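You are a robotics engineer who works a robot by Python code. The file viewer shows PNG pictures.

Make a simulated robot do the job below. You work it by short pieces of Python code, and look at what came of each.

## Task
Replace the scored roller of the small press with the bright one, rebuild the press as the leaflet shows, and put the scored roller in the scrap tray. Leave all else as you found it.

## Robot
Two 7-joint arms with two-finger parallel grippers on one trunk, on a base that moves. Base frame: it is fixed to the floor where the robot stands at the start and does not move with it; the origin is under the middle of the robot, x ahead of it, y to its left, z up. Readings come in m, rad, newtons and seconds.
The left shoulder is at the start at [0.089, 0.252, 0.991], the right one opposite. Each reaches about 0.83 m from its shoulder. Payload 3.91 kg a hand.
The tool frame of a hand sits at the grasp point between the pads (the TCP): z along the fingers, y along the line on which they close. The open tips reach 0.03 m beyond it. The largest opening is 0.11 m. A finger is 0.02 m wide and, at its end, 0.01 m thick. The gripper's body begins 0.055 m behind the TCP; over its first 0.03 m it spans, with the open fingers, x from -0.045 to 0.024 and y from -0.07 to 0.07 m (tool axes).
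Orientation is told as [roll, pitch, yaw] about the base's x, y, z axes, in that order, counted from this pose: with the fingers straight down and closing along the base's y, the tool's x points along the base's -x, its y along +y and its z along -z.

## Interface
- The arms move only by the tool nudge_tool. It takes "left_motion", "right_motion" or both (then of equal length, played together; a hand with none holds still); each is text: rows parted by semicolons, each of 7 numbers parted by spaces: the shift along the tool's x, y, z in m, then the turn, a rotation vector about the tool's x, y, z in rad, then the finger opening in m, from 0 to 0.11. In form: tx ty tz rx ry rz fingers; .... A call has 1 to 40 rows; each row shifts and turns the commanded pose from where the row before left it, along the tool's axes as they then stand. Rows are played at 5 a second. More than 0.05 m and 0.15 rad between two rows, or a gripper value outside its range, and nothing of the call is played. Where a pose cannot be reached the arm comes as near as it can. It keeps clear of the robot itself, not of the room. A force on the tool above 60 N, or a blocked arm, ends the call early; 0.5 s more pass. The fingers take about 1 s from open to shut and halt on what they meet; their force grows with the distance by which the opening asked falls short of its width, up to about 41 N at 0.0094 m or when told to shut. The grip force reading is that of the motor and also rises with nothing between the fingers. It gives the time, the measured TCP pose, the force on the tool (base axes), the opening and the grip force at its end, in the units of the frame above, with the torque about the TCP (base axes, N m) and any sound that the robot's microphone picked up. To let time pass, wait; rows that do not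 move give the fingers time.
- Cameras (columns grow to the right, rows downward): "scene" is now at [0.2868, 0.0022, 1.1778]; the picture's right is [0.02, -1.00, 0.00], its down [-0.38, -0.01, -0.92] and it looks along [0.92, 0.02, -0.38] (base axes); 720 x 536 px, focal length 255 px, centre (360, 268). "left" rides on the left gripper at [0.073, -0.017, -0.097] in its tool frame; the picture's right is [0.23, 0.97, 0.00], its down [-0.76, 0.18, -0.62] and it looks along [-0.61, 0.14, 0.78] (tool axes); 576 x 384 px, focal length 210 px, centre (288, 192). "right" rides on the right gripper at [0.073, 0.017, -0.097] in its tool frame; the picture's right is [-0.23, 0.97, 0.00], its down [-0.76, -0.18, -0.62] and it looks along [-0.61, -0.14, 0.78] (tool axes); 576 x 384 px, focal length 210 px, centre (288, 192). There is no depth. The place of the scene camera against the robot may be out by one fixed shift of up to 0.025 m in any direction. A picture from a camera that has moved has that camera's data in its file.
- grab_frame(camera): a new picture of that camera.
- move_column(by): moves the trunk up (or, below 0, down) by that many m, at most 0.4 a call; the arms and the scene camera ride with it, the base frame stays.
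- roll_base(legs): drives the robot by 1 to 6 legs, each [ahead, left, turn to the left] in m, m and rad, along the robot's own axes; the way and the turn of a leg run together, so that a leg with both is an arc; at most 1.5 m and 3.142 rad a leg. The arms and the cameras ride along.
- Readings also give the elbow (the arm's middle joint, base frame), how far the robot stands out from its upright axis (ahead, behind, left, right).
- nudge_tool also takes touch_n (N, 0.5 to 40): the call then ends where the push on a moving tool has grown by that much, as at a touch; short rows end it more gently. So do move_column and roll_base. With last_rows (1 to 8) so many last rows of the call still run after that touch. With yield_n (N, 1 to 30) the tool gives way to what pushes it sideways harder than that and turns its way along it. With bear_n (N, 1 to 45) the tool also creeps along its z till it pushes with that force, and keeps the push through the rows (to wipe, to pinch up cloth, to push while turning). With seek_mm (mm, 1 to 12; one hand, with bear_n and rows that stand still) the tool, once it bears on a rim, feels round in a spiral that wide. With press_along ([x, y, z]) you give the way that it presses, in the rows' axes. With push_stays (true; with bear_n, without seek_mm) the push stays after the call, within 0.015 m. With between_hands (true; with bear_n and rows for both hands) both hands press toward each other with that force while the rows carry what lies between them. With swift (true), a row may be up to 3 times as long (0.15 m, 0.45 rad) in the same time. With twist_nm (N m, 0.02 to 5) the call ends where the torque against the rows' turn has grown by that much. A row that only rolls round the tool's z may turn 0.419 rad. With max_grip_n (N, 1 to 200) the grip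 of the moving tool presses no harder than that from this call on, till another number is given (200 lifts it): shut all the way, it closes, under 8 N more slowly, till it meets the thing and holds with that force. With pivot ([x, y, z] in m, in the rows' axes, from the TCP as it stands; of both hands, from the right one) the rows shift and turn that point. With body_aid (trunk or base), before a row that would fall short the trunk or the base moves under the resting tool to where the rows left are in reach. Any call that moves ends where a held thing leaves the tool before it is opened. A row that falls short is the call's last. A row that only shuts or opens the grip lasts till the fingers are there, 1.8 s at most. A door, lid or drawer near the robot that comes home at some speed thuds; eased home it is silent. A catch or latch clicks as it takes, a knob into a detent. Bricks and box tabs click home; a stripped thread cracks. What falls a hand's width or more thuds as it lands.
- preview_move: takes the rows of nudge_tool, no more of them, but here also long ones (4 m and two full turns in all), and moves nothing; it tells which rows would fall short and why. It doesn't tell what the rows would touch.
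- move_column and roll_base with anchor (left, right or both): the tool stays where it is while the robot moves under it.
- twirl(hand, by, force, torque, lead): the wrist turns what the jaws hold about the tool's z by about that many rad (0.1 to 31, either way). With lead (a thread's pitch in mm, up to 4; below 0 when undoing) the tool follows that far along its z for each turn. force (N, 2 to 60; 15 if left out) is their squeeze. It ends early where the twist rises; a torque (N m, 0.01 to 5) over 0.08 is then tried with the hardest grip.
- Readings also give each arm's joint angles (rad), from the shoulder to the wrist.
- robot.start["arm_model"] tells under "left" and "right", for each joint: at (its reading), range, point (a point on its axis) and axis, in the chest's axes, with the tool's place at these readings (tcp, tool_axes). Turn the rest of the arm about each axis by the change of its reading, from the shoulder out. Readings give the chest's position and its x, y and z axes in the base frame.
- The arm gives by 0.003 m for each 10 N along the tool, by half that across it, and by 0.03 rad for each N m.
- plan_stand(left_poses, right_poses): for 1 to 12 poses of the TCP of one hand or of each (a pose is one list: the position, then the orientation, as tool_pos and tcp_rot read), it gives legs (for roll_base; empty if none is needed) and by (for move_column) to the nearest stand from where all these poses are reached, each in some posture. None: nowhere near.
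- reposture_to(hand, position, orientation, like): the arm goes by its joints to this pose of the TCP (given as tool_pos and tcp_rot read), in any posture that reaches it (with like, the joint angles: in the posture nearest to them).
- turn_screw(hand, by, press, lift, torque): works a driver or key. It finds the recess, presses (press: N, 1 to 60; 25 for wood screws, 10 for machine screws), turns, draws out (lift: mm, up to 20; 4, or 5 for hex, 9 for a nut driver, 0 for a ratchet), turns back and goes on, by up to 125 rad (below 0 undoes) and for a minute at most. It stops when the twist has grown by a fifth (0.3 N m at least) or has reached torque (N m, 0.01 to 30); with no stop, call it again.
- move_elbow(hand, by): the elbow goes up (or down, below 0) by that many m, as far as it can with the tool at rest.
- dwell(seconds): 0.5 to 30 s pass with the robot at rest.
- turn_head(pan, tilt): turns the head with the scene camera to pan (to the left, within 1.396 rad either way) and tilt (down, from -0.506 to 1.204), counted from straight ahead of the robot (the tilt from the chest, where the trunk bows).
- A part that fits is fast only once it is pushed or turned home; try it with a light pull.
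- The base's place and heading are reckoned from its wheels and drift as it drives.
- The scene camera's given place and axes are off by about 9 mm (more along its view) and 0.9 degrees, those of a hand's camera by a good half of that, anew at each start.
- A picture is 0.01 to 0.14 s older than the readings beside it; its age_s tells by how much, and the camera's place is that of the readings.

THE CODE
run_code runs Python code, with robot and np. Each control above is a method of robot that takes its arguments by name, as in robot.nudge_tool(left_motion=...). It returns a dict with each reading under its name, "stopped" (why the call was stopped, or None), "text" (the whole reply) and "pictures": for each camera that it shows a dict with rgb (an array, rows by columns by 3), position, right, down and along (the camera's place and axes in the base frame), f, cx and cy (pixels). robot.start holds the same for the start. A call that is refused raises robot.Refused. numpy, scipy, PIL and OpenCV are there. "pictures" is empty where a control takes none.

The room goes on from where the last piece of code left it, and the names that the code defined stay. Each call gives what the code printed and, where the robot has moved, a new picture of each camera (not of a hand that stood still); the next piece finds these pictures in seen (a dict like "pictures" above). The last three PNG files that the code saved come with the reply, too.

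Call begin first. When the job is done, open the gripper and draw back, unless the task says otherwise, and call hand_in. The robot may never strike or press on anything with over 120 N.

Request:
begin()

```text
The code runs in /workdir/runs/start0.
clock: 0.0
left_tool_pos: [0.407, 0.1444, 1.0542]
left_tcp_rot: [0.002, 0.0, 0.002]
left_ft_force: [0.6, 0.2, -0.1]
left_torque: [-0.01, 0.03, 0.0]
left_gripper_width: 0.1098
left_grip_force: 0.1
left_joint angles: [2.546, 0.585, -1.161, 1.902, 2.084, -2.011, 1.496]
left_elbow: [0.3628, 0.4121, 1.1019]
right_tool_pos: [0.3882, -0.1897, 1.1041]
right_tcp_rot: [0.001, 0.0, -0.001]
right_ft_force: [0.4, 0.3, 0.0]
right_torque: [0.02, -0.03, -0.02]
right_gripper_width: 0.1101
right_grip_force: 0.0
right_joint angles: [2.787, 0.719, -1.304, 1.864, -0.899, 2.011, -1.775]
right_elbow: [0.3109, -0.448, 1.1457]
trunk travel left (down, up): [-0.25, 0.264]
robot x, y, heading: [0.0003, 0.0008, -0.003]
stands out: [0.458, 0.321, 0.485, 0.521]
chest position: [0.0731, -0.0003, 1.003]
chest axes: [[0.8068, 0.0, -0.5908], [0.0, 1.0, 0.0], [0.5908, 0.0, 0.8068]]
head pan, tilt: [0.017, 0.391]
at 0 s; pictures: scene, right, left
```

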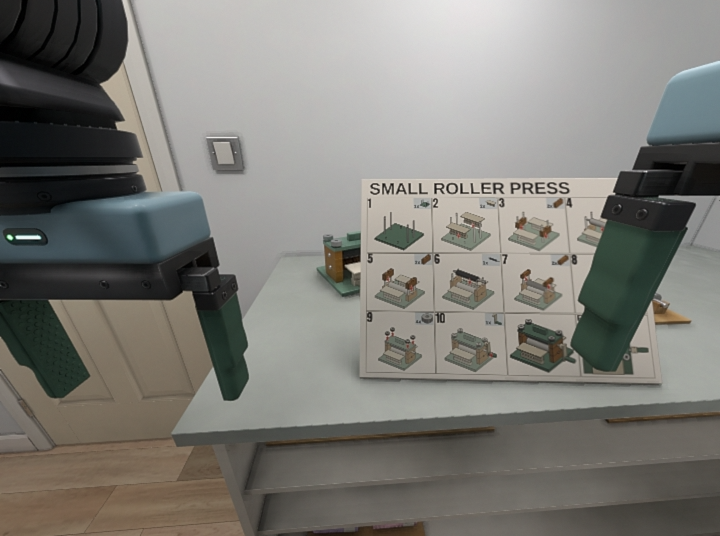

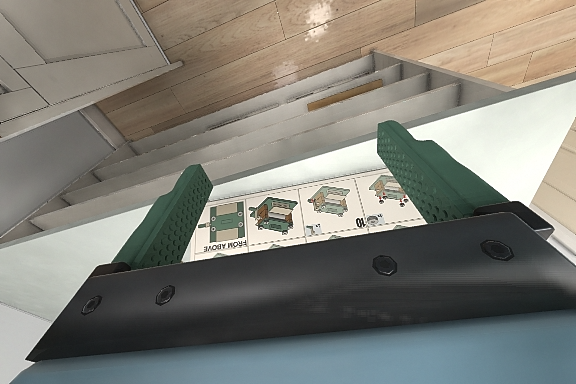

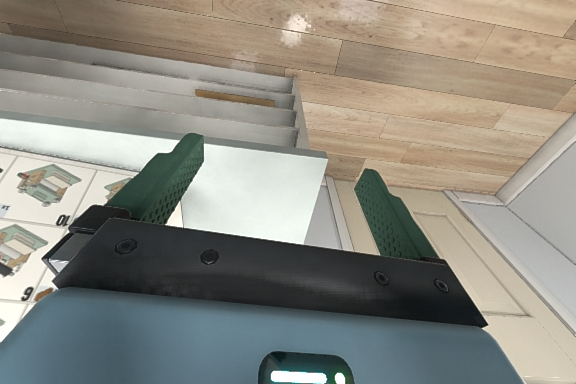

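```python
import numpy as np, cv2, json
from PIL import Image
print(robot.start.keys())
for k,v in robot.start.items():
    if k not in('pictures','text'): print(k, v)
p=robot.start['pictures']
for k in p:
    print(k,{a:b for a,b in p[k].items() if a!='rgb'})
im=Image.fromarray(p['scene']['rgb']).crop((340,160,680,400)).resize((1360,960),Image.LANCZOS); im.save('a.png')
```

```text
dict_keys(['stopped', 'text', 'clock', 'left_tool_pos', 'left_tcp_rot', 'left_ft_force', 'left_torque', 'left_gripper_width', 'left_grip_force', 'left_joint angles', 'left_elbow', 'right_tool_pos', 'right_tcp_rot', 'right_ft_force', 'right_torque', 'right_gripper_width', 'right_grip_force', 'right_joint angles', 'right_elbow', 'trunk travel left (down, up)', 'robot x, y, heading', 'stands out', 'chest position', 'chest axes', 'head pan, tilt', 'pictures', 'arm_model'])
stopped None
clock 0.0
left_tool_pos [0.407, 0.1444, 1.0542]
left_tcp_rot [0.002, 0.0, 0.002]
left_ft_force [0.6, 0.2, -0.1]
left_torque [-0.01, 0.03, 0.0]
left_gripper_width 0.1098
left_grip_force 0.1
left_joint angles [2.546, 0.585, -1.161, 1.902, 2.084, -2.011, 1.496]
left_elbow [0.3628, 0.4121, 1.1019]
right_tool_pos [0.3882, -0.1897, 1.1041]
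right_tcp_rot [0.001, 0.0, -0.001]
right_ft_force [0.4, 0.3, 0.0]
right_torque [0.02, -0.03, -0.02]
right_gripper_width 0.1101
right_grip_force 0.0
right_joint angles [2.787, 0.719, -1.304, 1.864, -0.899, 2.011, -1.775]
right_elbow [0.3109, -0.448, 1.1457]
trunk travel left (down, up) [-0.25, 0.264]
robot x, y, heading [0.0003, 0.0008, -0.003]
stands out [0.458, 0.321, 0.485, 0.521]
chest position [0.0731, -0.0003, 1.003]
chest axes [[0.8068, 0.0, -0.5908], [0.0, 1.0, 0.0], [0.5908, 0.0, 0.8068]]
head pan, tilt [0.017, 0.391]
arm_model {'left': {'at': [2.54696, 0.58521, -1.16029, 1.90154, 2.08305, -2.0101, 1.49575], 'range': [[-1.15192, 2.96706], [-0.40143, 2.56563], [-2.56563, 2.56563], [0.03491, 2.51327], [-2.86234, 2.86234], [-2.00713, 2.00713], [-3.00197, 3.00197]], 'point': [[0.02, 0.182, 0.0], [0.02, 0.252, 0.0], [0.0666, 0.3072, 0.0689], [0.174, 0.4129, 0.2491], [0.1675, 0.3325, 0.3127], [0.1266, 0.144, 0.3929], [0.1591, 0.1439, 0.3485]], 'axis': [[0.0, -1.0, 0.0], [-0.8283, 0.0, 0.5602], [-0.467, -0.5524, -0.6905], [0.883, -0.3327, -0.3311], [0.1959, 0.9023, -0.3841], [-0.8046, -0.076, -0.589], [-0.5907, 0.0004, 0.8069]], 'slides': [False, False, False, False, False, False, False], 'tcp': [0.2389, 0.1439, 0.2396], 'tool_axes': [[-0.8069, -0.001, -0.5907], [-0.0006, 1.0, -0.0009], [0.5907, -0.0004, -0.8069]]}, 'right': {'at': [2.78729, 0.7189, -1.30394, 1.86471, -0.89867, 2.00992, -1.77587], 'range': [[-1.15192, 2.96706], [-0.40143, 2.56563], [-2.56563, 2.56563], [0.03491, 2.51327], [-2.86234, 2.86234], [-2.00713, 2.00713], [-3.00197, 3.00197]], 'point': [[0.02, -0.182, 0.0], [0.02, -0.252, 0.0], [0.0461, -0.3178, 0.0705], [0.1061, -0.4494, 0.2555], [0.1034, -0.375, 0.3263], [0.0822, -0.19, 0.421], [0.1146, -0.1899, 0.3766]], 'axis': [[0.0, -1.0, 0.0], [0.9379, 0.0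, -0.347], [0.2611, -0.6586, 0.7058], [-0.9649, -0.1985, 0.1718], [-0.1015, 0.8855, 0.4533], [-0.7903, 0.205, -0.5774], [0.5901, 0.0008, -0.8073]], 'slides': [False, False, False, False, False, False, False], 'tcp': [0.1943, -0.1898, 0.2676], 'tool_axes': [[-0.8073, 0.0014, -0.5901], [0.0007, 1.0, 0.0015], [0.5901, 0.0008, -0.8073]]}}
scene {'position': array([0.2868, 0.0022, 1.1778]), 'right': array([ 0.0171, -0.9999,  0.    ]), 'down': array([-0.3802, -0.0065, -0.9249]), 'along': array([ 0.9247,  0.0158, -0.3803]), 'f': 255.1, 'cx': 360.0, 'cy': 268.0, 'age_s': 0.109}
right {'position': array([ 0.3148, -0.1737,  1.2021]), 'right': array([0.2301, 0.9731, 0.0012]), 'down': array([ 0.7615, -0.1809,  0.6224]), 'along': array([ 0.6059, -0.1424, -0.7827]), 'f': 209.7, 'cx': 288.0, 'cy': 192.0, 'age_s': 0.104}
left {'position': array([0.3344, 0.1271, 1.1523]), 'right': array([-2.288e-01,  9.735e-01, -8.000e-04]), 'down': array([0.7615, 0.1795, 0.6228]), 'along': array([ 0.6064,  0.1419, -0.7824]), 'f': 209.7, 'cx': 288.0, 'cy': 192.0, 'age_s': 0.1}
at 0 s; pictures: a.png
```

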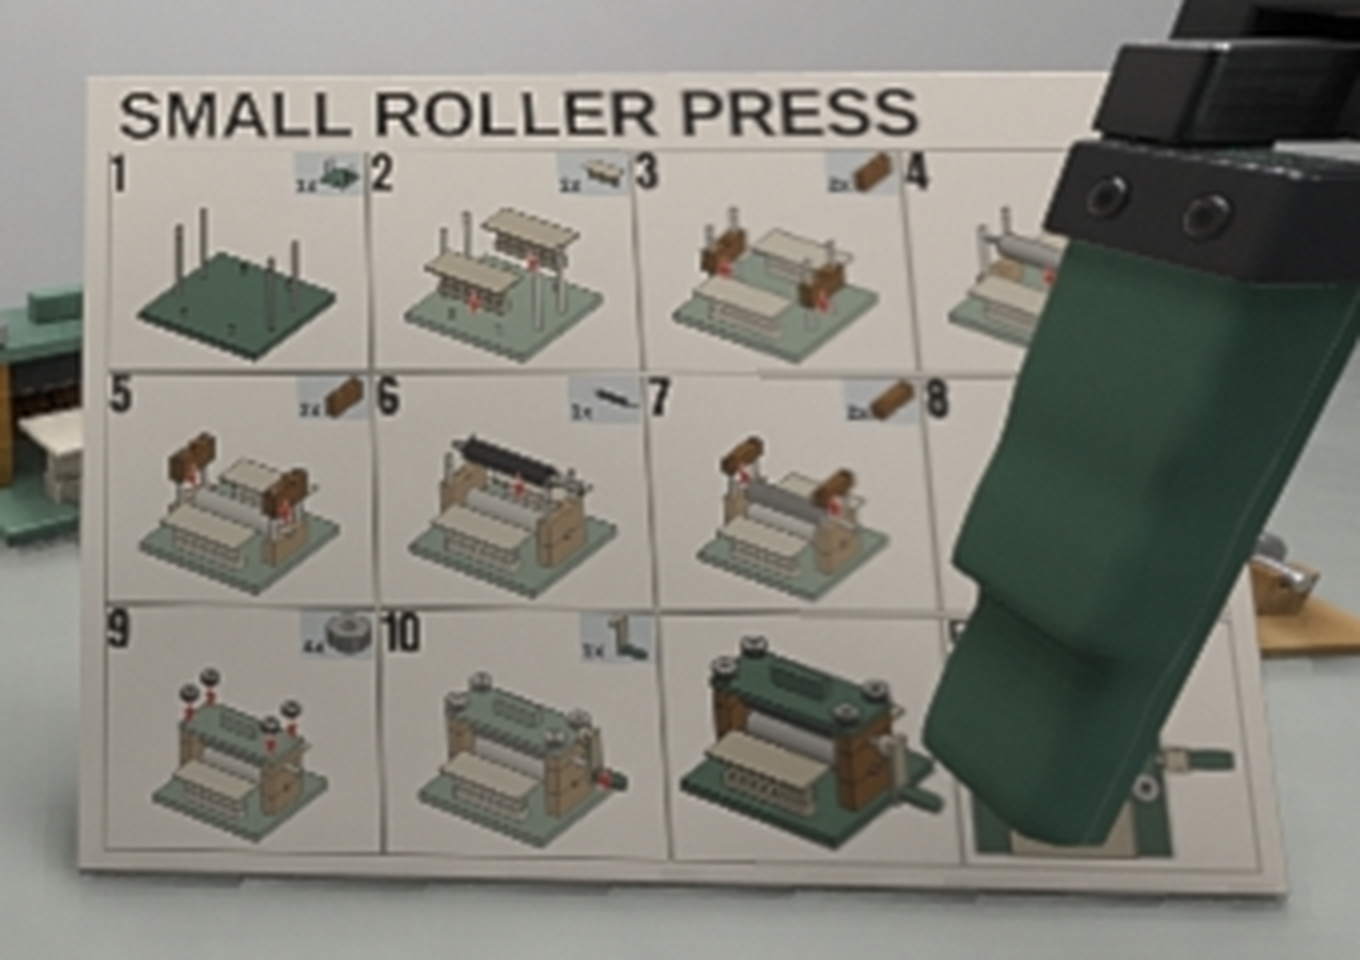

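```python
from scipy.spatial.transform import Rotation as Rot
R0=np.diag([-1.,1,-1])
S={}
def upd(r):
    for k,v in r.items():
        if k not in ('pictures',): S[k]=v
    return r
upd(robot.start)
def rpy2R(rpy): return Rot.from_euler('xyz',rpy).as_matrix()@R0
def R2rpy(R): return Rot.from_matrix(R@R0.T).as_euler('xyz')
def pose(h): return np.array(S[h+'_tool_pos']), rpy2R(S[h+'_tcp_rot'])
def brief(r=None):
    r=r or S
    print('t',r.get('clock'),'stopped',r.get('stopped'))
    for h in('left','right'):
        if h+'_tool_pos' in r: print(' ',h,r[h+'_tool_pos'],r[h+'_tcp_rot'],'F',r[h+'_ft_force'],'T',r[h+'_torque'],'w',r[h+'_gripper_width'],'g',r[h+'_grip_force'])
r=upd(robot.move_column(by=0.2)); print(r['text'])
r=upd(robot.turn_head(pan=0,tilt=0.6)); print(r['text'])
```

```text
clock: 3.0
left_tool_pos: [0.4087, 0.1437, 1.2545]
left_tcp_rot: [0.001, 0.005, 0.001]
left_ft_force: [0.5, 0.2, 0.2]
left_torque: [0.02, -0.03, 0.01]
left_gripper_width: 0.1098
left_grip_force: 0.0
left_joint angles: [2.276, 0.559, -1.22, 1.765, 2.002, -2.012, 1.358]
left_elbow: [0.323, 0.404, 1.3008]
right_tool_pos: [0.3896, -0.1889, 1.3027]
right_tcp_rot: [0.001, 0.005, -0.001]
right_ft_force: [-0.2, -0.1, 0.5]
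right_torque: [0.02, -0.01, 0.03]
right_gripper_width: 0.1101
right_grip_force: 0.0
right_joint angles: [2.501, 0.679, -1.363, 1.737, -0.984, 2.014, -1.897]
right_elbow: [0.2746, -0.4396, 1.3468]
trunk travel left (down, up): [-0.45, 0.064]
robot x, y, heading: [0.0004, 0.0008, -0.003]
stands out: [0.454, 0.28, 0.477, 0.51]
chest position: [0.0294, -0.0012, 1.1983]
chest axes: [[0.9353, 0.0, -0.3539], [0.0, 1.0, 0.0], [0.3539, 0.0, 0.9353]]
head pan, tilt: [0.017, 0.391]
clock: 4.2
left_tool_pos: [0.4072, 0.144, 1.2548]
left_tcp_rot: [0.0, 0.0, 0.001]
left_ft_force: [0.3, -0.7, 0.0]
left_torque: [0.0, 0.02, -0.02]
left_gripper_width: 0.1098
left_grip_force: 0.1
left_joint angles: [2.278, 0.559, -1.22, 1.765, 2.002, -2.012, 1.358]
left_elbow: [0.323, 0.404, 1.3008]
right_tool_pos: [0.3888, -0.1902, 1.3033]
right_tcp_rot: [0.001, 0.003, -0.001]
right_ft_force: [0.1, -0.2, 0.0]
right_torque: [-0.01, -0.01, -0.02]
right_gripper_width: 0.1101
right_grip_force: 0.1
right_joint angles: [2.503, 0.679, -1.363, 1.737, -0.984, 2.014, -1.897]
right_elbow: [0.2811, -0.4397, 1.3462]
trunk travel left (down, up): [-0.45, 0.064]
robot x, y, heading: [0.0003, 0.0008, -0.003]
stands out: [0.453, 0.28, 0.477, 0.51]
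chest position: [0.0281, 0.0003, 1.1996]
chest axes: [[0.9355, 0.0, -0.3534], [0.0, 1.0, 0.0], [0.3534, 0.0, 0.9355]]
head pan, tilt: [0.0, 0.602]
at 4 s; pictures: scene, right, left
```

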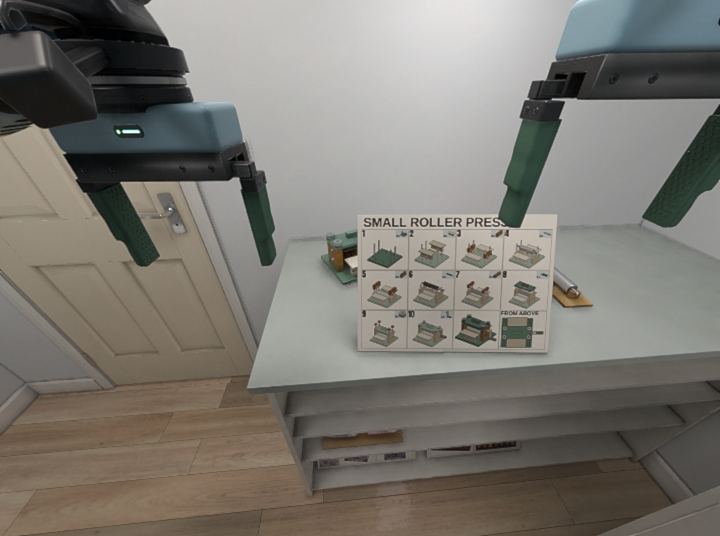

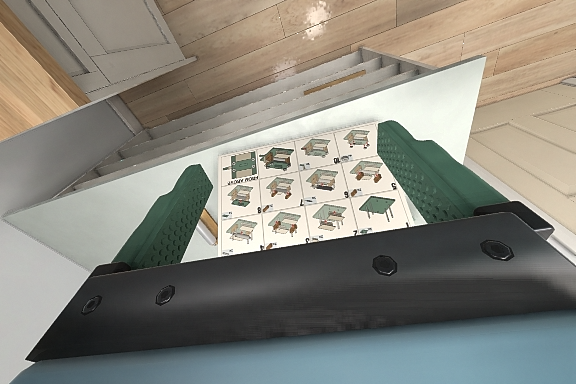

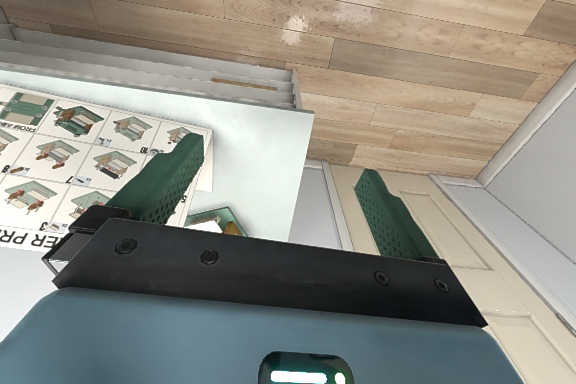

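```python
def ray(c,u,v):
    d=np.array(c['along'])+np.array(c['right'])*(u-c['cx'])/c['f']+np.array(c['down'])*(v-c['cy'])/c['f']
    return np.array(c['position']),d/np.linalg.norm(d)
def tri(*obs):
    A=np.zeros((3,3));b=np.zeros(3)
    rs=[ray(*o) for o in obs]
    for p,d in rs:
        M=np.eye(3)-np.outer(d,d);A+=M;b+=M@p
    x=np.linalg.solve(A,b)
    return x,[float(np.linalg.norm(np.cross(x-p,d))) for p,d in rs]
def onz(c,u,v,z):
    p,d=ray(c,u,v); return p+d*(z-p[2])/d[2]
def proj(c,X):
    d=np.array(X)-c['position']; z=d@c['along']
    return np.array([c['cx']+c['f']*(d@c['right'])/z,c['cy']+c['f']*(d@c['down'])/z]).T
np.set_printoptions(precision=4,suppress=True,linewidth=160)
c0=robot.start['pictures']['scene'];c1=seen['scene']
print(c1['position'],c1['along'])
for n,a,b in [('tblFL',(173,433),(247,388)),('tblBL',(269,253),(290,238)),('lfBL',(360,377),(358,351)),('lfBR',(661,383),(548,352)),('lfTL',(361,178),(358,214)),('pressL',(317,270),(320,257)),('pressF',(342,296),(343,284)),('rollerbase',(691,321),(593,305))]:
    print(n,tri((c0,*a),(c1,*b)))
Image.fromarray(c1['rgb']).crop((300,190,620,380)).resize((1600,950),Image.LANCZOS).save('a.png')
```

```text
[0.204  0.     1.3666] [ 0.8245  0.0001 -0.5658]
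tblFL (array([0.4834, 0.2218, 0.8892]), [7.654403552030248e-05, 7.654403552022479e-05])
tblBL (array([0.9686, 0.2536, 0.9522]), [0.0191657863825688, 0.01916578638256897])
lfBL (array([0.5704, 0.0058, 0.8894]), [0.0012607091079418458, 0.0012607091079418573])
lfBR (array([ 0.5671, -0.4198,  0.8896]), [0.0005164102296058031, 0.0005164102296055404])
lfTL (array([0.7118, 0.0061, 1.1562]), [0.0018037321552505997, 0.0018037321552505875])
pressL (array([0.9648, 0.1394, 0.8916]), [0.0012018271942541203, 0.0012018271942542042])
pressF (array([0.8107, 0.0522, 0.8916]), [0.0008820212621704223, 0.0008820212621703899])
rollerbase (array([ 0.7104, -0.6234,  0.8987]), [0.0003952832922842629, 0.00039528329228436264])
at 4 s; pictures: a.png
```

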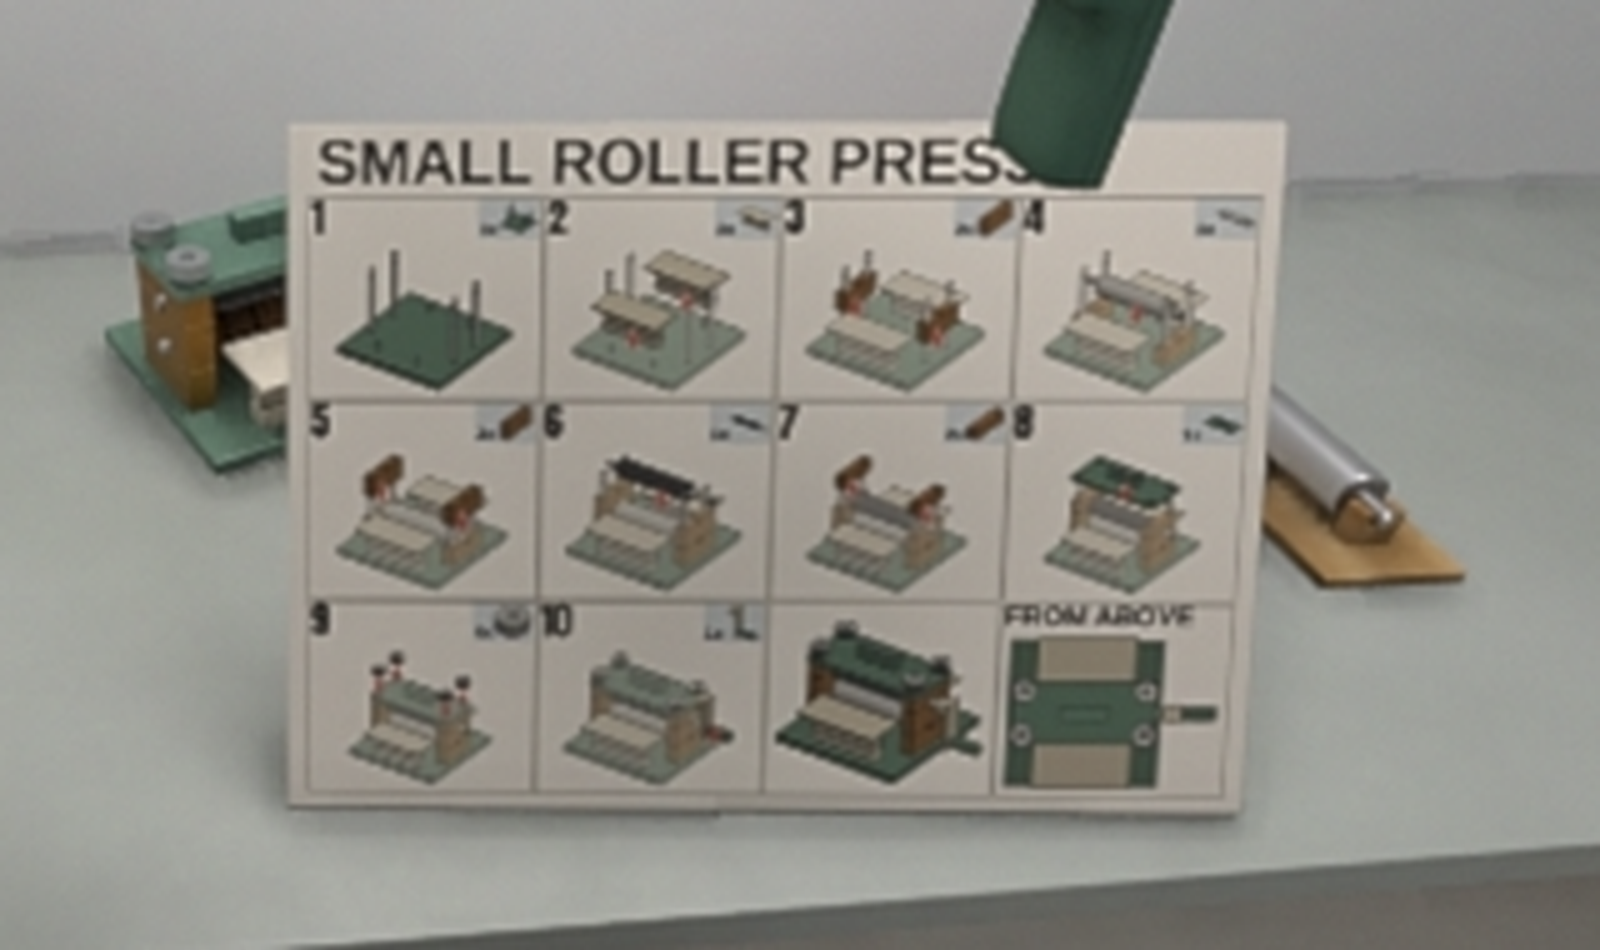

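```python
for n,a in [('FL',(247,388)),('Fmid',(500,370)),('FR',(719,352)),('BL',(290,238)),('BR',(640,224)),('R',(719,255))]:
    print(n,onz(c1,*a,0.89))
views={}
ims=[]
for pan,tilt in [(1.3,0.7),(0.6,0.8),(-0.6,0.8),(-1.3,0.7)]:
    upd(robot.turn_head(pan=pan,tilt=tilt))
    c=robot.grab_frame(camera='scene')['pictures']['scene']; views[(pan,tilt)]=c; ims.append(c['rgb'])
Image.fromarray(np.vstack([np.hstack(ims[:2]),np.hstack(ims[2:])])).save('a.png')
upd(robot.turn_head(pan=0,tilt=0.6));
```

```text
FL [0.483  0.2214 0.89  ]
Fmid [ 0.5225 -0.2921  0.89  ]
FR [ 0.5674 -0.801   0.89  ]
BL [1.1097 0.2791 0.89  ]
BR [ 1.2417 -1.2348  0.89  ]
R [ 0.9807 -1.2804  0.89  ]
at 13 s; pictures: scene, a.png
```

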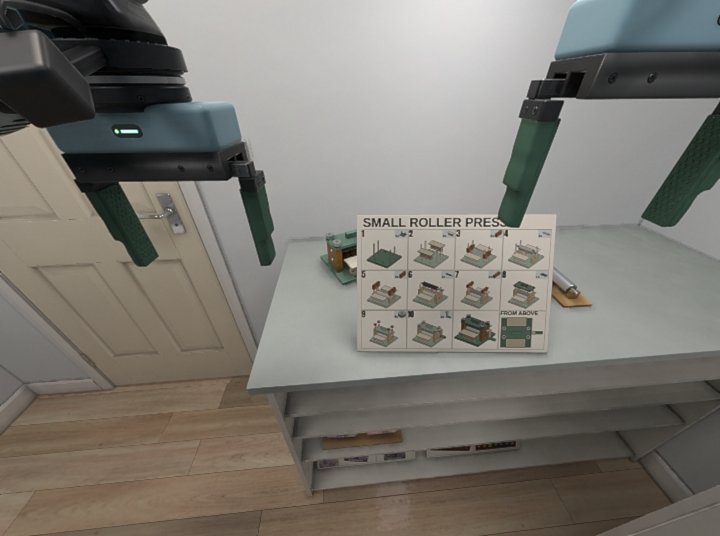

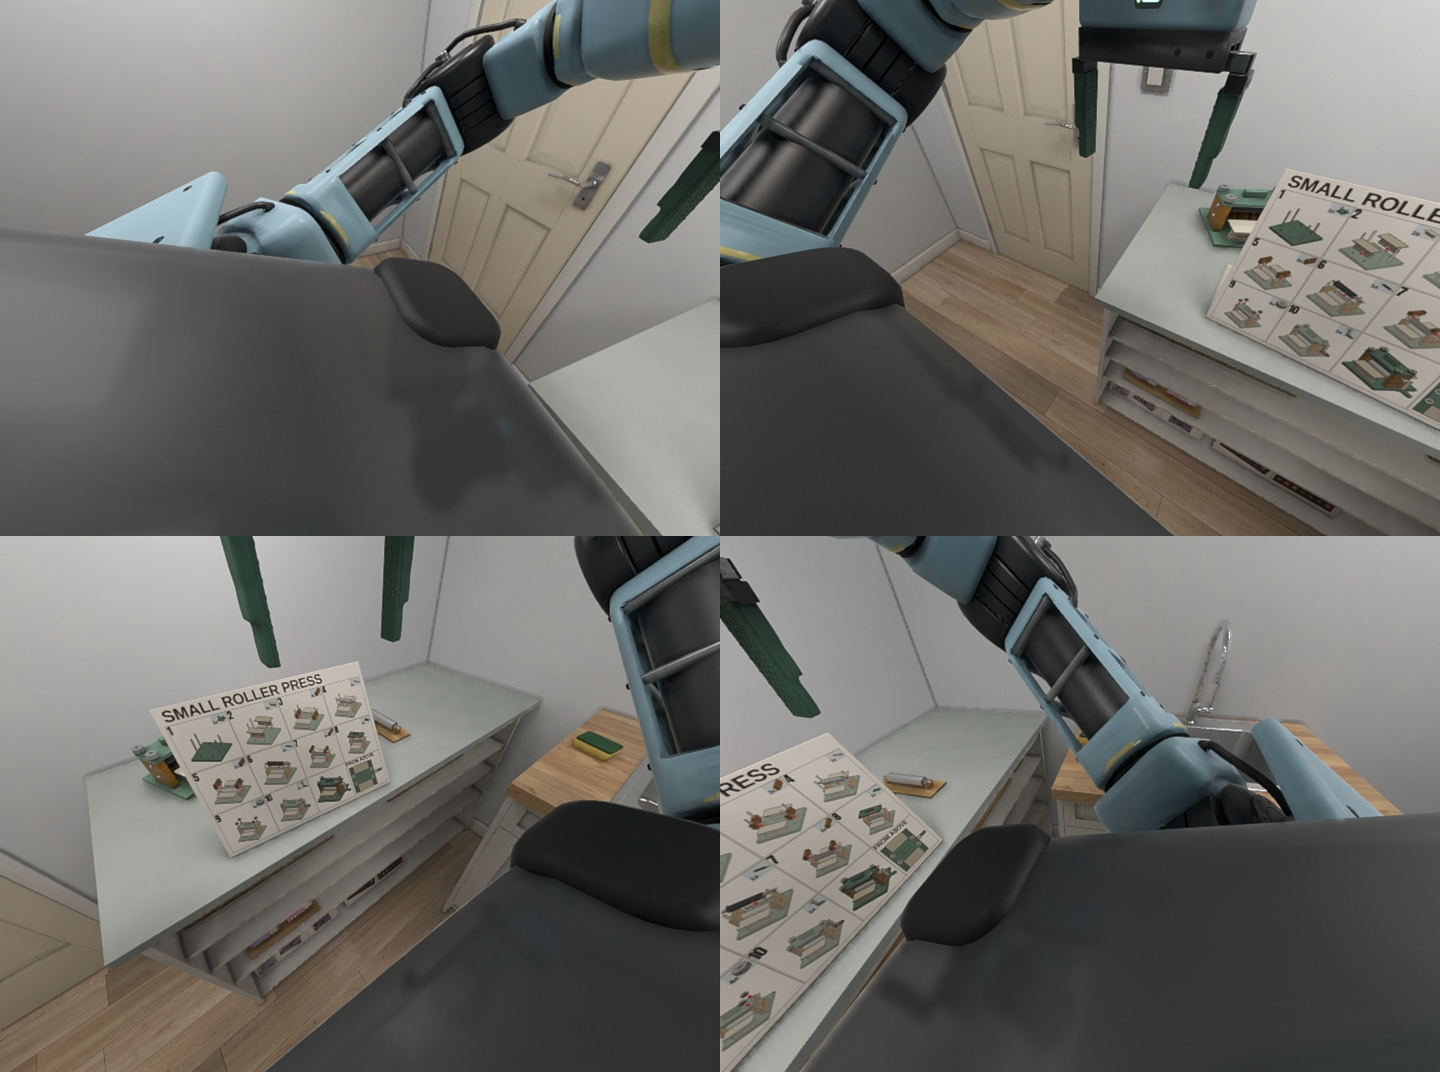

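```python
def mkrows(p0,Ra,p1,Rb,w,step=0.04,astep=0.12,n=None):
    rv=Rot.from_matrix(Ra.T@Rb).as_rotvec(); d=np.array(p1)-p0
    if n is None: n=int(max(1,np.ceil(np.linalg.norm(d)/step-1e-9),np.ceil(np.linalg.norm(rv)/astep-1e-9)))
    rows=[];R=Ra.copy();dR=Rot.from_rotvec(rv/n).as_matrix()
    for i in range(n):
        rows.append(list(R.T@d/n)+list(rv/n)+[w]); R=R@dR
    return rows
def txt(rows): return '; '.join(' '.join('%.6f'%x for x in r) for r in rows)
W={'left':0.11,'right':0.11}
def play(h,rows,**kw):
    r=None
    for i in range(0,len(rows),40):
        r=upd(robot.nudge_tool(**{h+'_motion':txt(rows[i:i+40])},**kw))
        if r['stopped']: break
    W[h]=rows[-1][6]
    return r
def asR(R):
    R=np.array(R,float); return rpy2R(R) if R.shape==(3,) else R
def goto(h,p=None,R=None,w=None,step=0.04,astep=0.12,q=False,**kw):
    p0,Ra=pose(h)
    p=p0 if p is None else np.array(p,float); R=Ra if R is None else asR(R); w=W[h] if w is None else w
    r=play(h,mkrows(p0,Ra,p,R,w,step,astep),**kw)
    p1,R1=pose(h)
    if not q: print(h,'at',p1,np.array(S[h+'_tcp_rot']),'err',(p1-p)*1000,'mm',round(Rot.from_matrix(R1.T@R).magnitude(),3),'F',S[h+'_ft_force'],'w',S[h+'_gripper_width'],'g',S[h+'_grip_force'],'stop',r['stopped'])
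    return r
def prev(h,p,R=None):
    p0,Ra=pose(h);R=Ra if R is None else asR(R)
    rows=mkrows(p0,Ra,np.array(p,float),R,W[h])
    r=robot.preview_move(**{h+'_motion':txt(rows)}); print(r['text']); return r
def grab(cam): return robot.grab_frame(camera=cam)['pictures'][cam]
def zoom(c,box=None,s=3,name='a.png',rot=False):
    im=Image.fromarray(c['rgb'])
    if box: im=im.crop(box)
    im=im.resize((im.width*s,im.height*s),Image.LANCZOS)
    if rot: im=im.rotate(180)
    im.save(name)
prev('left',[0.68,0.06,1.28],[0,-0.4,0])
prev('right',[0.66,-0.3,1.3],[0,-0.4,0])
```

```text
left hand would fall short: row 8 (row 8: the arm is stretched; short by 0.006 m and 0.0 rad; no clear posture reaches the last pose from here; it does with the base 0.1 m ahead and 0.0 to the left; it does with the tool turned by [0.0, -0.524, 0.0] rad about the base axes; with body_aid the robot looks for a place from which the rows are in reach)
every row is in reach
at 13 s; pictures: scene
```

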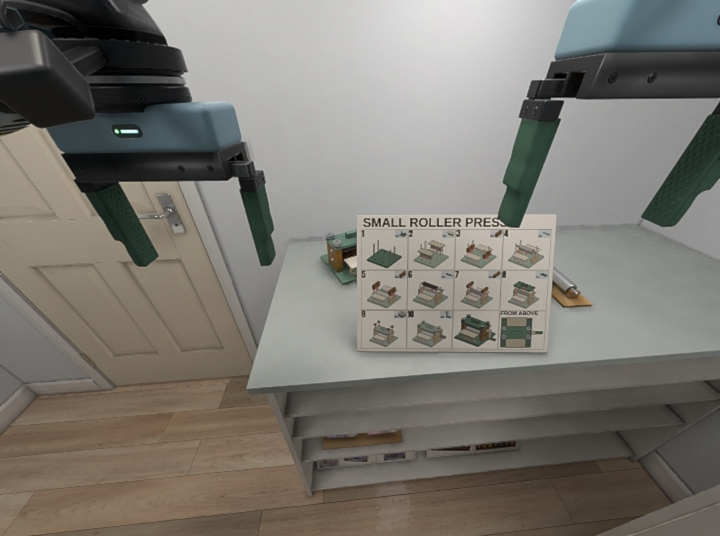

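```python
goto('left',[0.68,0.12,1.26],[0,-0.45,0])
goto('right',[0.67,-0.3,1.3],[0,-0.4,0])
cl=grab('left');cr=grab('right')
zoom(cl,s=2,name='a.png',rot=True);zoom(cr,s=2,name='b.png',rot=True)
```

```text
left at [0.6791 0.1195 1.2571] [ 0.    -0.449 -0.002] err [-0.9 -0.5 -2.9] mm 0.002 F [0.0, -0.1, -0.6] w 0.1098 g 0.0 stop None
right at [ 0.6692 -0.3001  1.3007] [-0.008 -0.401  0.   ] err [-0.8 -0.1  0.7] mm 0.008 F [0.2, 1.1, 0.1] w 0.1101 g 0.1 stop None
at 17 s; pictures: scene, right, left, a.png, b.png
```

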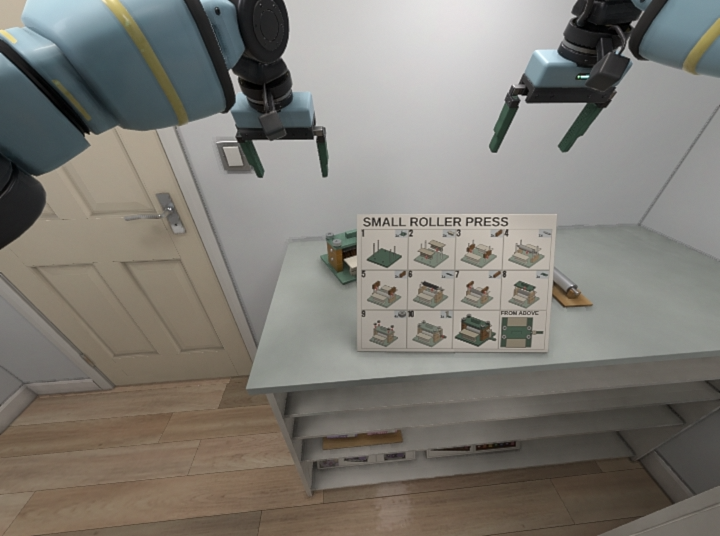

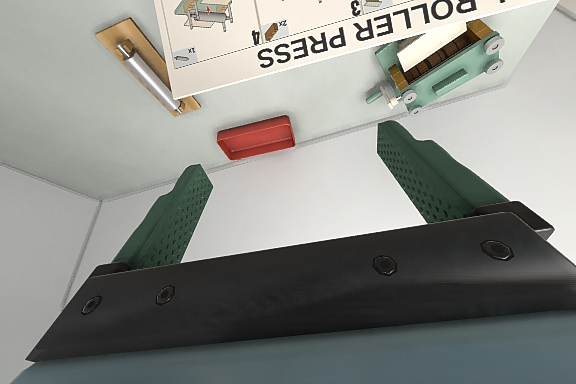

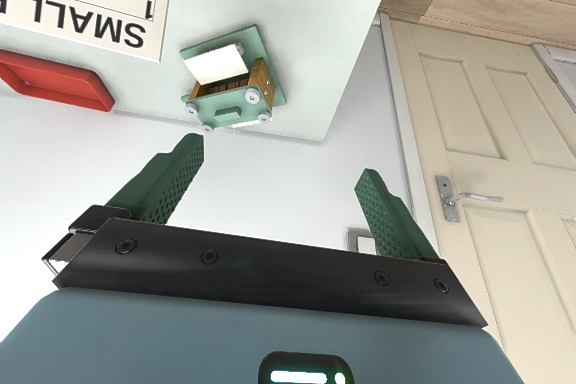

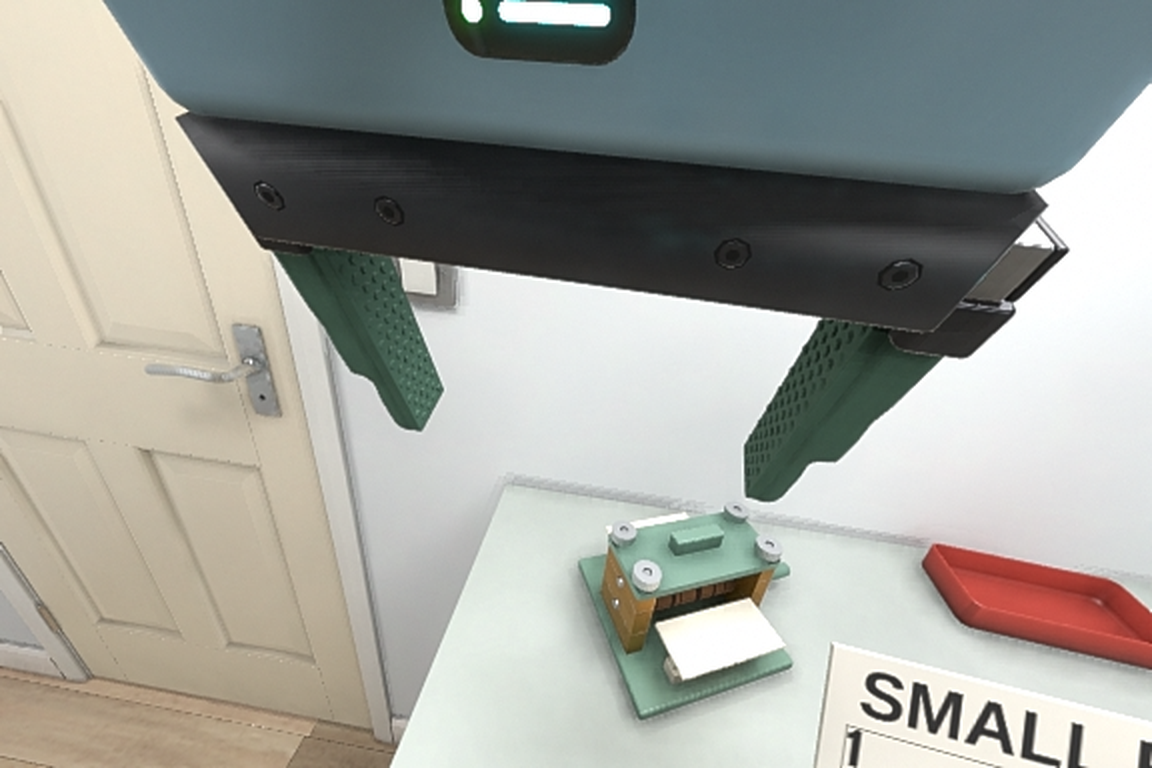

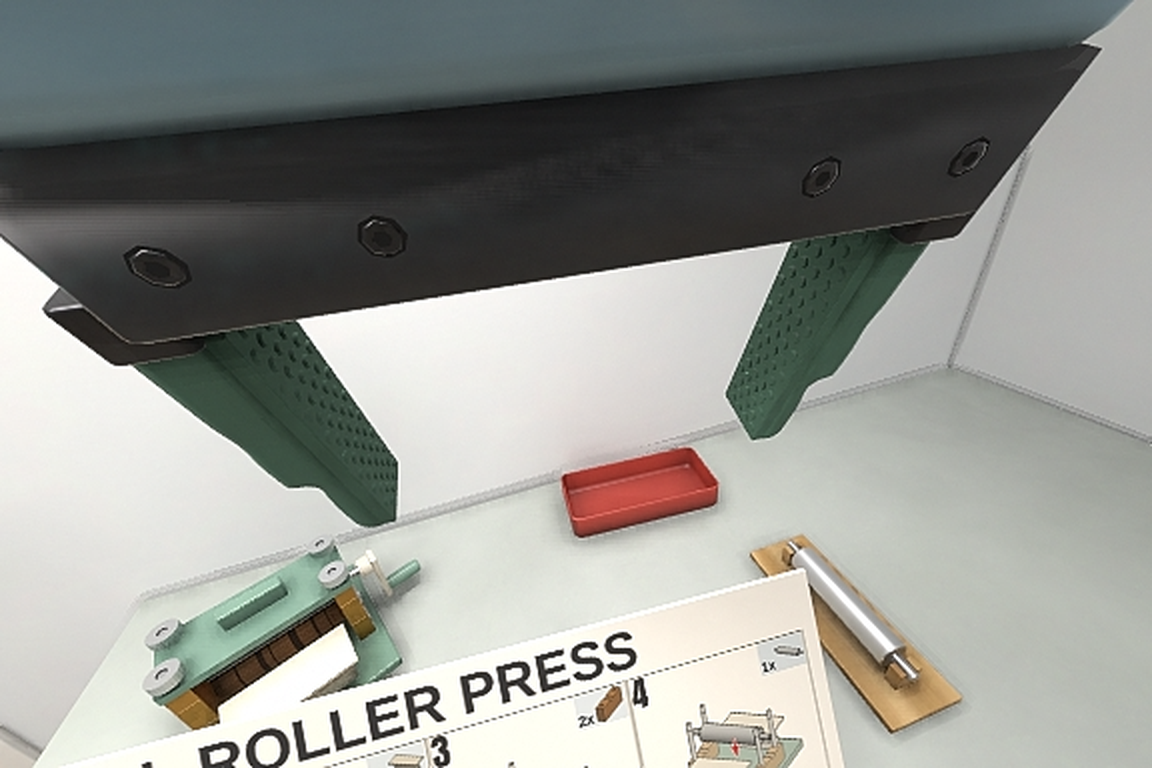

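```python
for n,a in [('tray',(217,133)),('tray',(288,115)),('tray',(295,146)),('tray',(229,160))]: print(n,onz(cr,*a,0.92))
for n,a in [('cradle',(95,33)),('cradle',(130,17)),('cradle',(200,107)),('cradle',(174,116))]: print(n,onz(cr,*a,0.895))
for n,a in [('press',(256,25)),('press',(180,51)),('press',(286,102))]: print(n,onz(cl,*a,0.90))
CAM={'left':np.array([0.073,-0.017,-0.097]),'right':np.array([0.073,0.017,-0.097])}
un=np.array([0.473,0,0.881]);nn=np.array([-0.881,0,0.473])
def leafpose(y,s,d=0.19,h='right'):
    R=rpy2R([0,-0.7,0]); c=np.array([0.569,y,0.89])+un*s+nn*d
    return c-R@CAM[h],R
p,R=leafpose(-0.3,0.21);print(p)
goto('right',[0.55,-0.3,1.28],[0,-0.5,0])
prev('right',p,R)
```

```text
tray [ 0.9496 -0.5319  0.92  ]
tray [ 0.9447 -0.3279  0.92  ]
tray [ 1.0688 -0.3323  0.92  ]
tray [ 1.0694 -0.5545  0.92  ]
cradle [ 0.6855 -0.6308  0.895 ]
cradle [ 0.6806 -0.552   0.895 ]
cradle [ 0.878  -0.5421  0.895 ]
cradle [ 0.8846 -0.6213  0.895 ]
press [0.7856 0.0473 0.9   ]
press [ 0.8704 -0.0996  0.9   ]
press [0.9295 0.13   0.9   ]
[ 0.6193 -0.317   1.1377]
right at [ 0.551  -0.2968  1.2813] [ 0.008 -0.501 -0.006] err [1.  3.2 1.3] mm 0.007 F [-1.3, -0.8, -0.2] w 0.1101 g 0.0 stop None
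every row is in reach
at 18 s; pictures: scene, right
```

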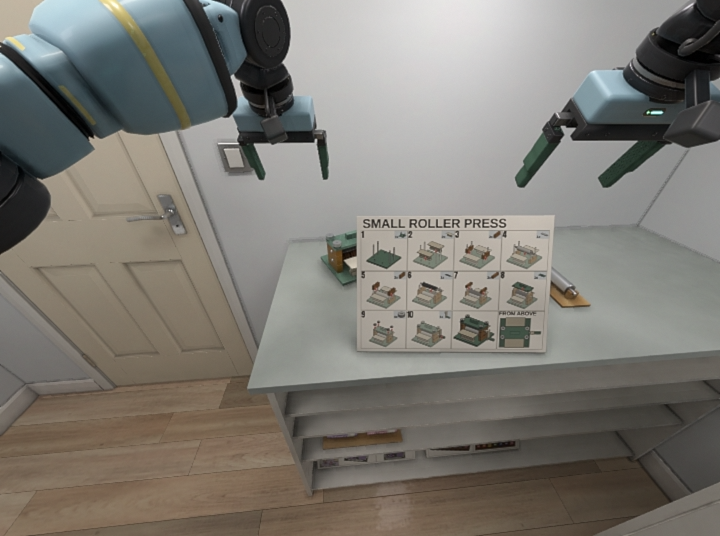

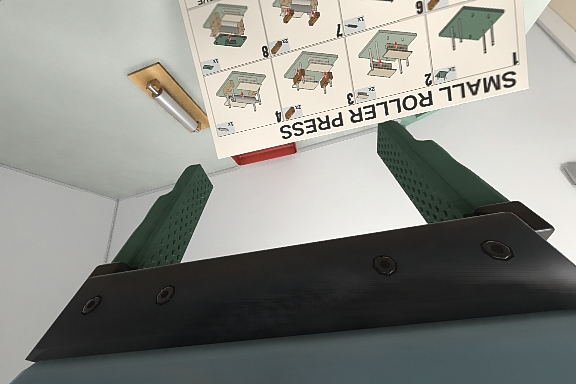

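```python
def ortho(c,O,ex,ey,wm,hm,ppm):
    w=int(wm*ppm);h=int(hm*ppm)
    xs=(np.arange(w)+.5-w/2)/ppm; ys=-(np.arange(h)+.5-h/2)/ppm
    X=np.array(O)+xs[None,:,None]*np.array(ex)+ys[:,None,None]*np.array(ey)
    d=X-c['position'];z=d@c['along']
    u=c['cx']+c['f']*(d@c['right'])/z-.5;v=c['cy']+c['f']*(d@c['down'])/z-.5
    return cv2.remap(c['rgb'],u.astype(np.float32),v.astype(np.float32),cv2.INTER_CUBIC)
LP={}
for s,ys in [(0.225,[-0.36,-0.26,-0.16]),(0.135,[-0.16,-0.26,-0.36])]:
    for y in ys:
        p,R=leafpose(y,s,0.185); goto('right',p,R,q=True)
        LP[(s,y)]=grab('right')
brief()
ims=[[ortho(LP[(s,y)],np.array([0.569,y,0.89])+un*s,[0,-1,0],un,0.11,0.10,4800) for y in(-0.16,-0.26,-0.36)] for s in(0.225,0.135)]
Image.fromarray(np.vstack([np.hstack(r) for r in ims])).save('a.png')
```

```text
t 25.2 stopped None
  left [0.6777, 0.1196, 1.2606] [0.0, -0.452, 0.001] F [1.0, -0.3, -0.2] T [0.03, 0.0, 0.04] w 0.1098 g 0.0
  right [0.5907, -0.3794, 1.0689] [0.001, -0.7, 0.001] F [0.0, -0.8, 0.4] T [0.0, -0.02, -0.01] w 0.1101 g 0.1
at 25 s; pictures: scene, right, a.png
```

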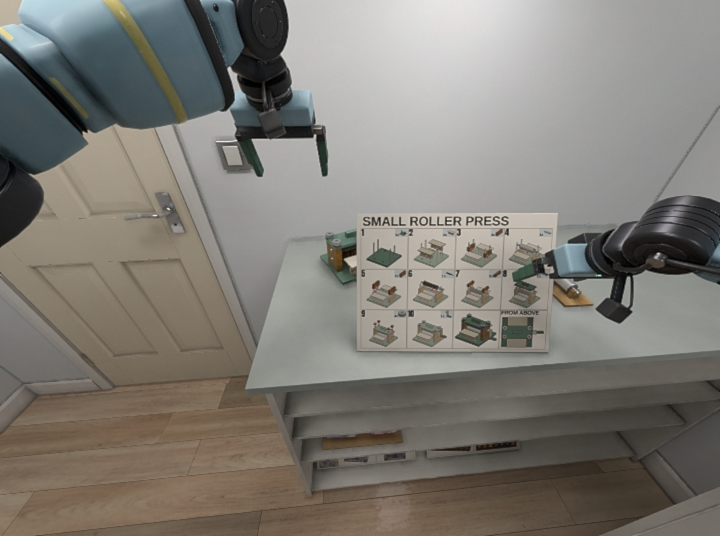

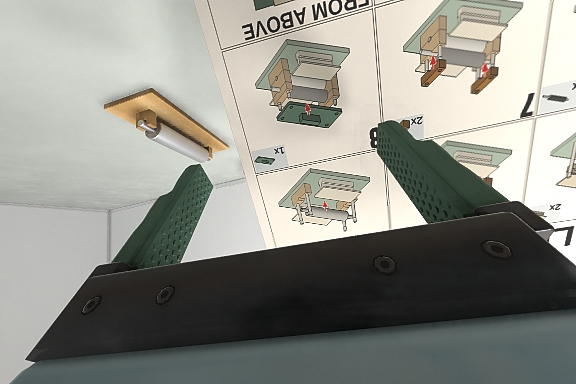

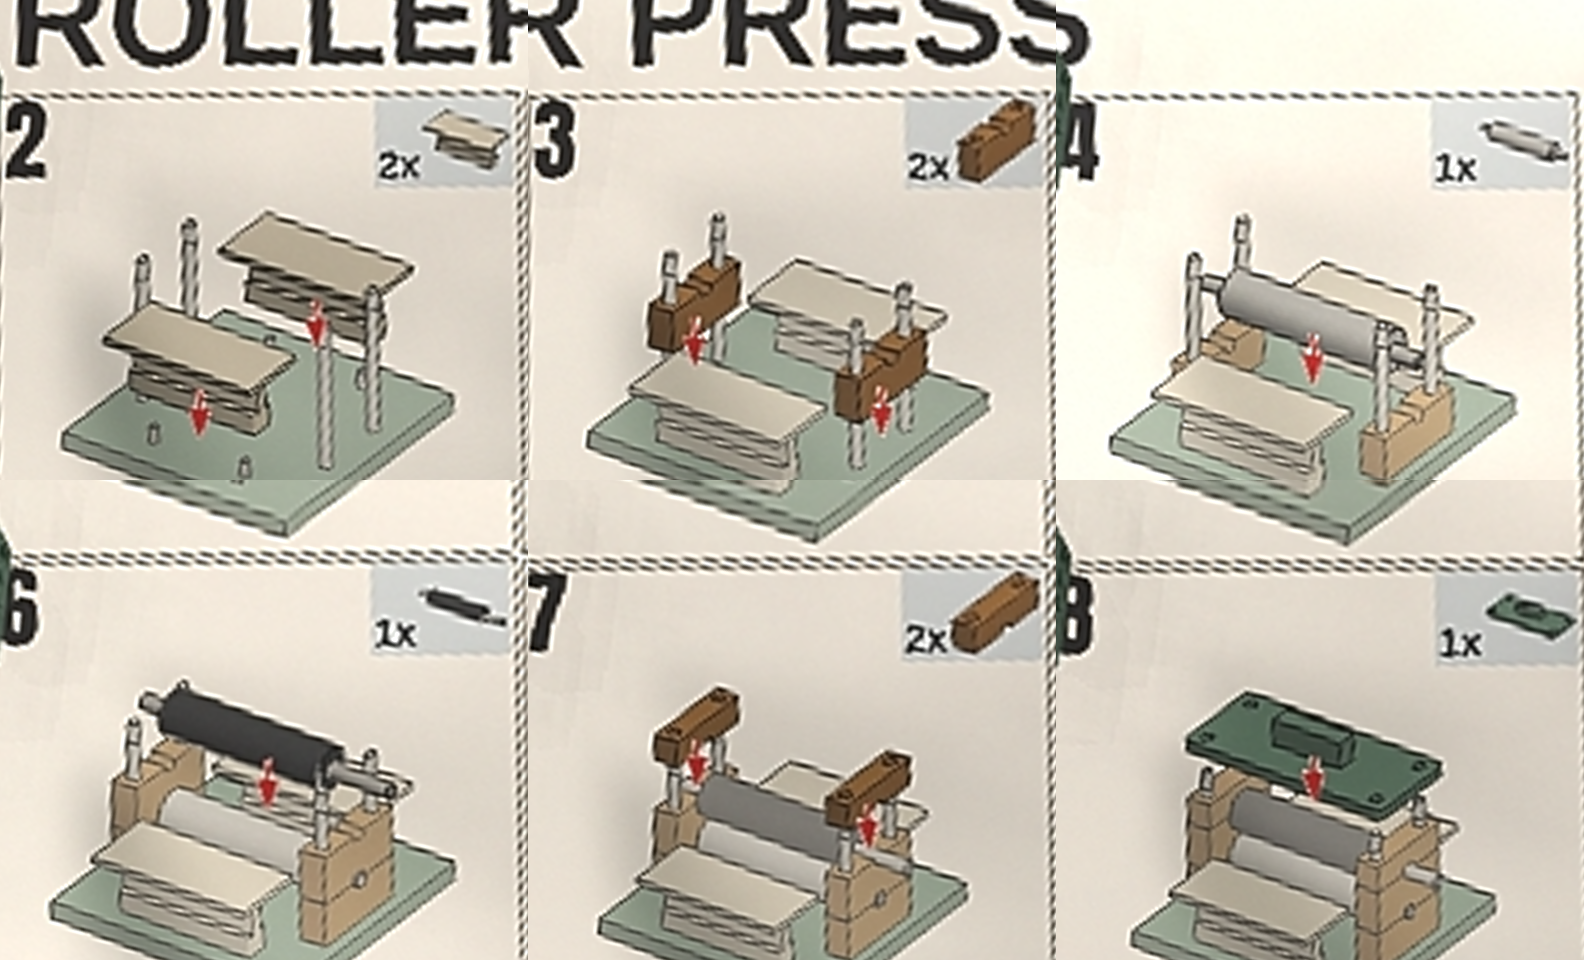

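```python
keys=[(0.045,-0.36),(0.045,-0.26),(0.045,-0.16),(0.045,-0.06),(0.125,-0.06)]
for s,y in keys:
    p,R=leafpose(y,s+0.01,0.185); goto('right',p,R,q=True)
    LP[(s,y)]=grab('right')
brief()
ims=[ortho(LP[(s,y)],np.array([0.569,y,0.89])+un*s,[0,-1,0],un,0.11,0.10,4800) for s,y in keys[::-1]]
ims.append(ims[0]*0)
Image.fromarray(np.vstack([np.hstack(ims[:3]),np.hstack(ims[3:])])).save('a.png')
goto('right',[0.5,-0.2,1.2],[0,-0.5,0])
```

```text
t 31.2 stopped None
  left [0.6801, 0.1193, 1.2588] [0.0, -0.452, 0.001] F [0.0, -0.4, -0.5] T [0.0, 0.01, 0.02] w 0.1098 g 0.0
  right [0.5863, -0.0766, 1.0704] [0.0, -0.697, 0.002] F [-0.2, -0.5, -0.8] T [-0.01, -0.01, -0.04] w 0.1101 g 0.0
right at [ 0.5007 -0.1968  1.2015] [ 0.006 -0.503 -0.004] err [0.7 3.2 1.5] mm 0.006 F [0.4, -0.4, 0.1] w 0.1101 g 0.0 stop None
at 33 s; pictures: scene, right, a.png
```

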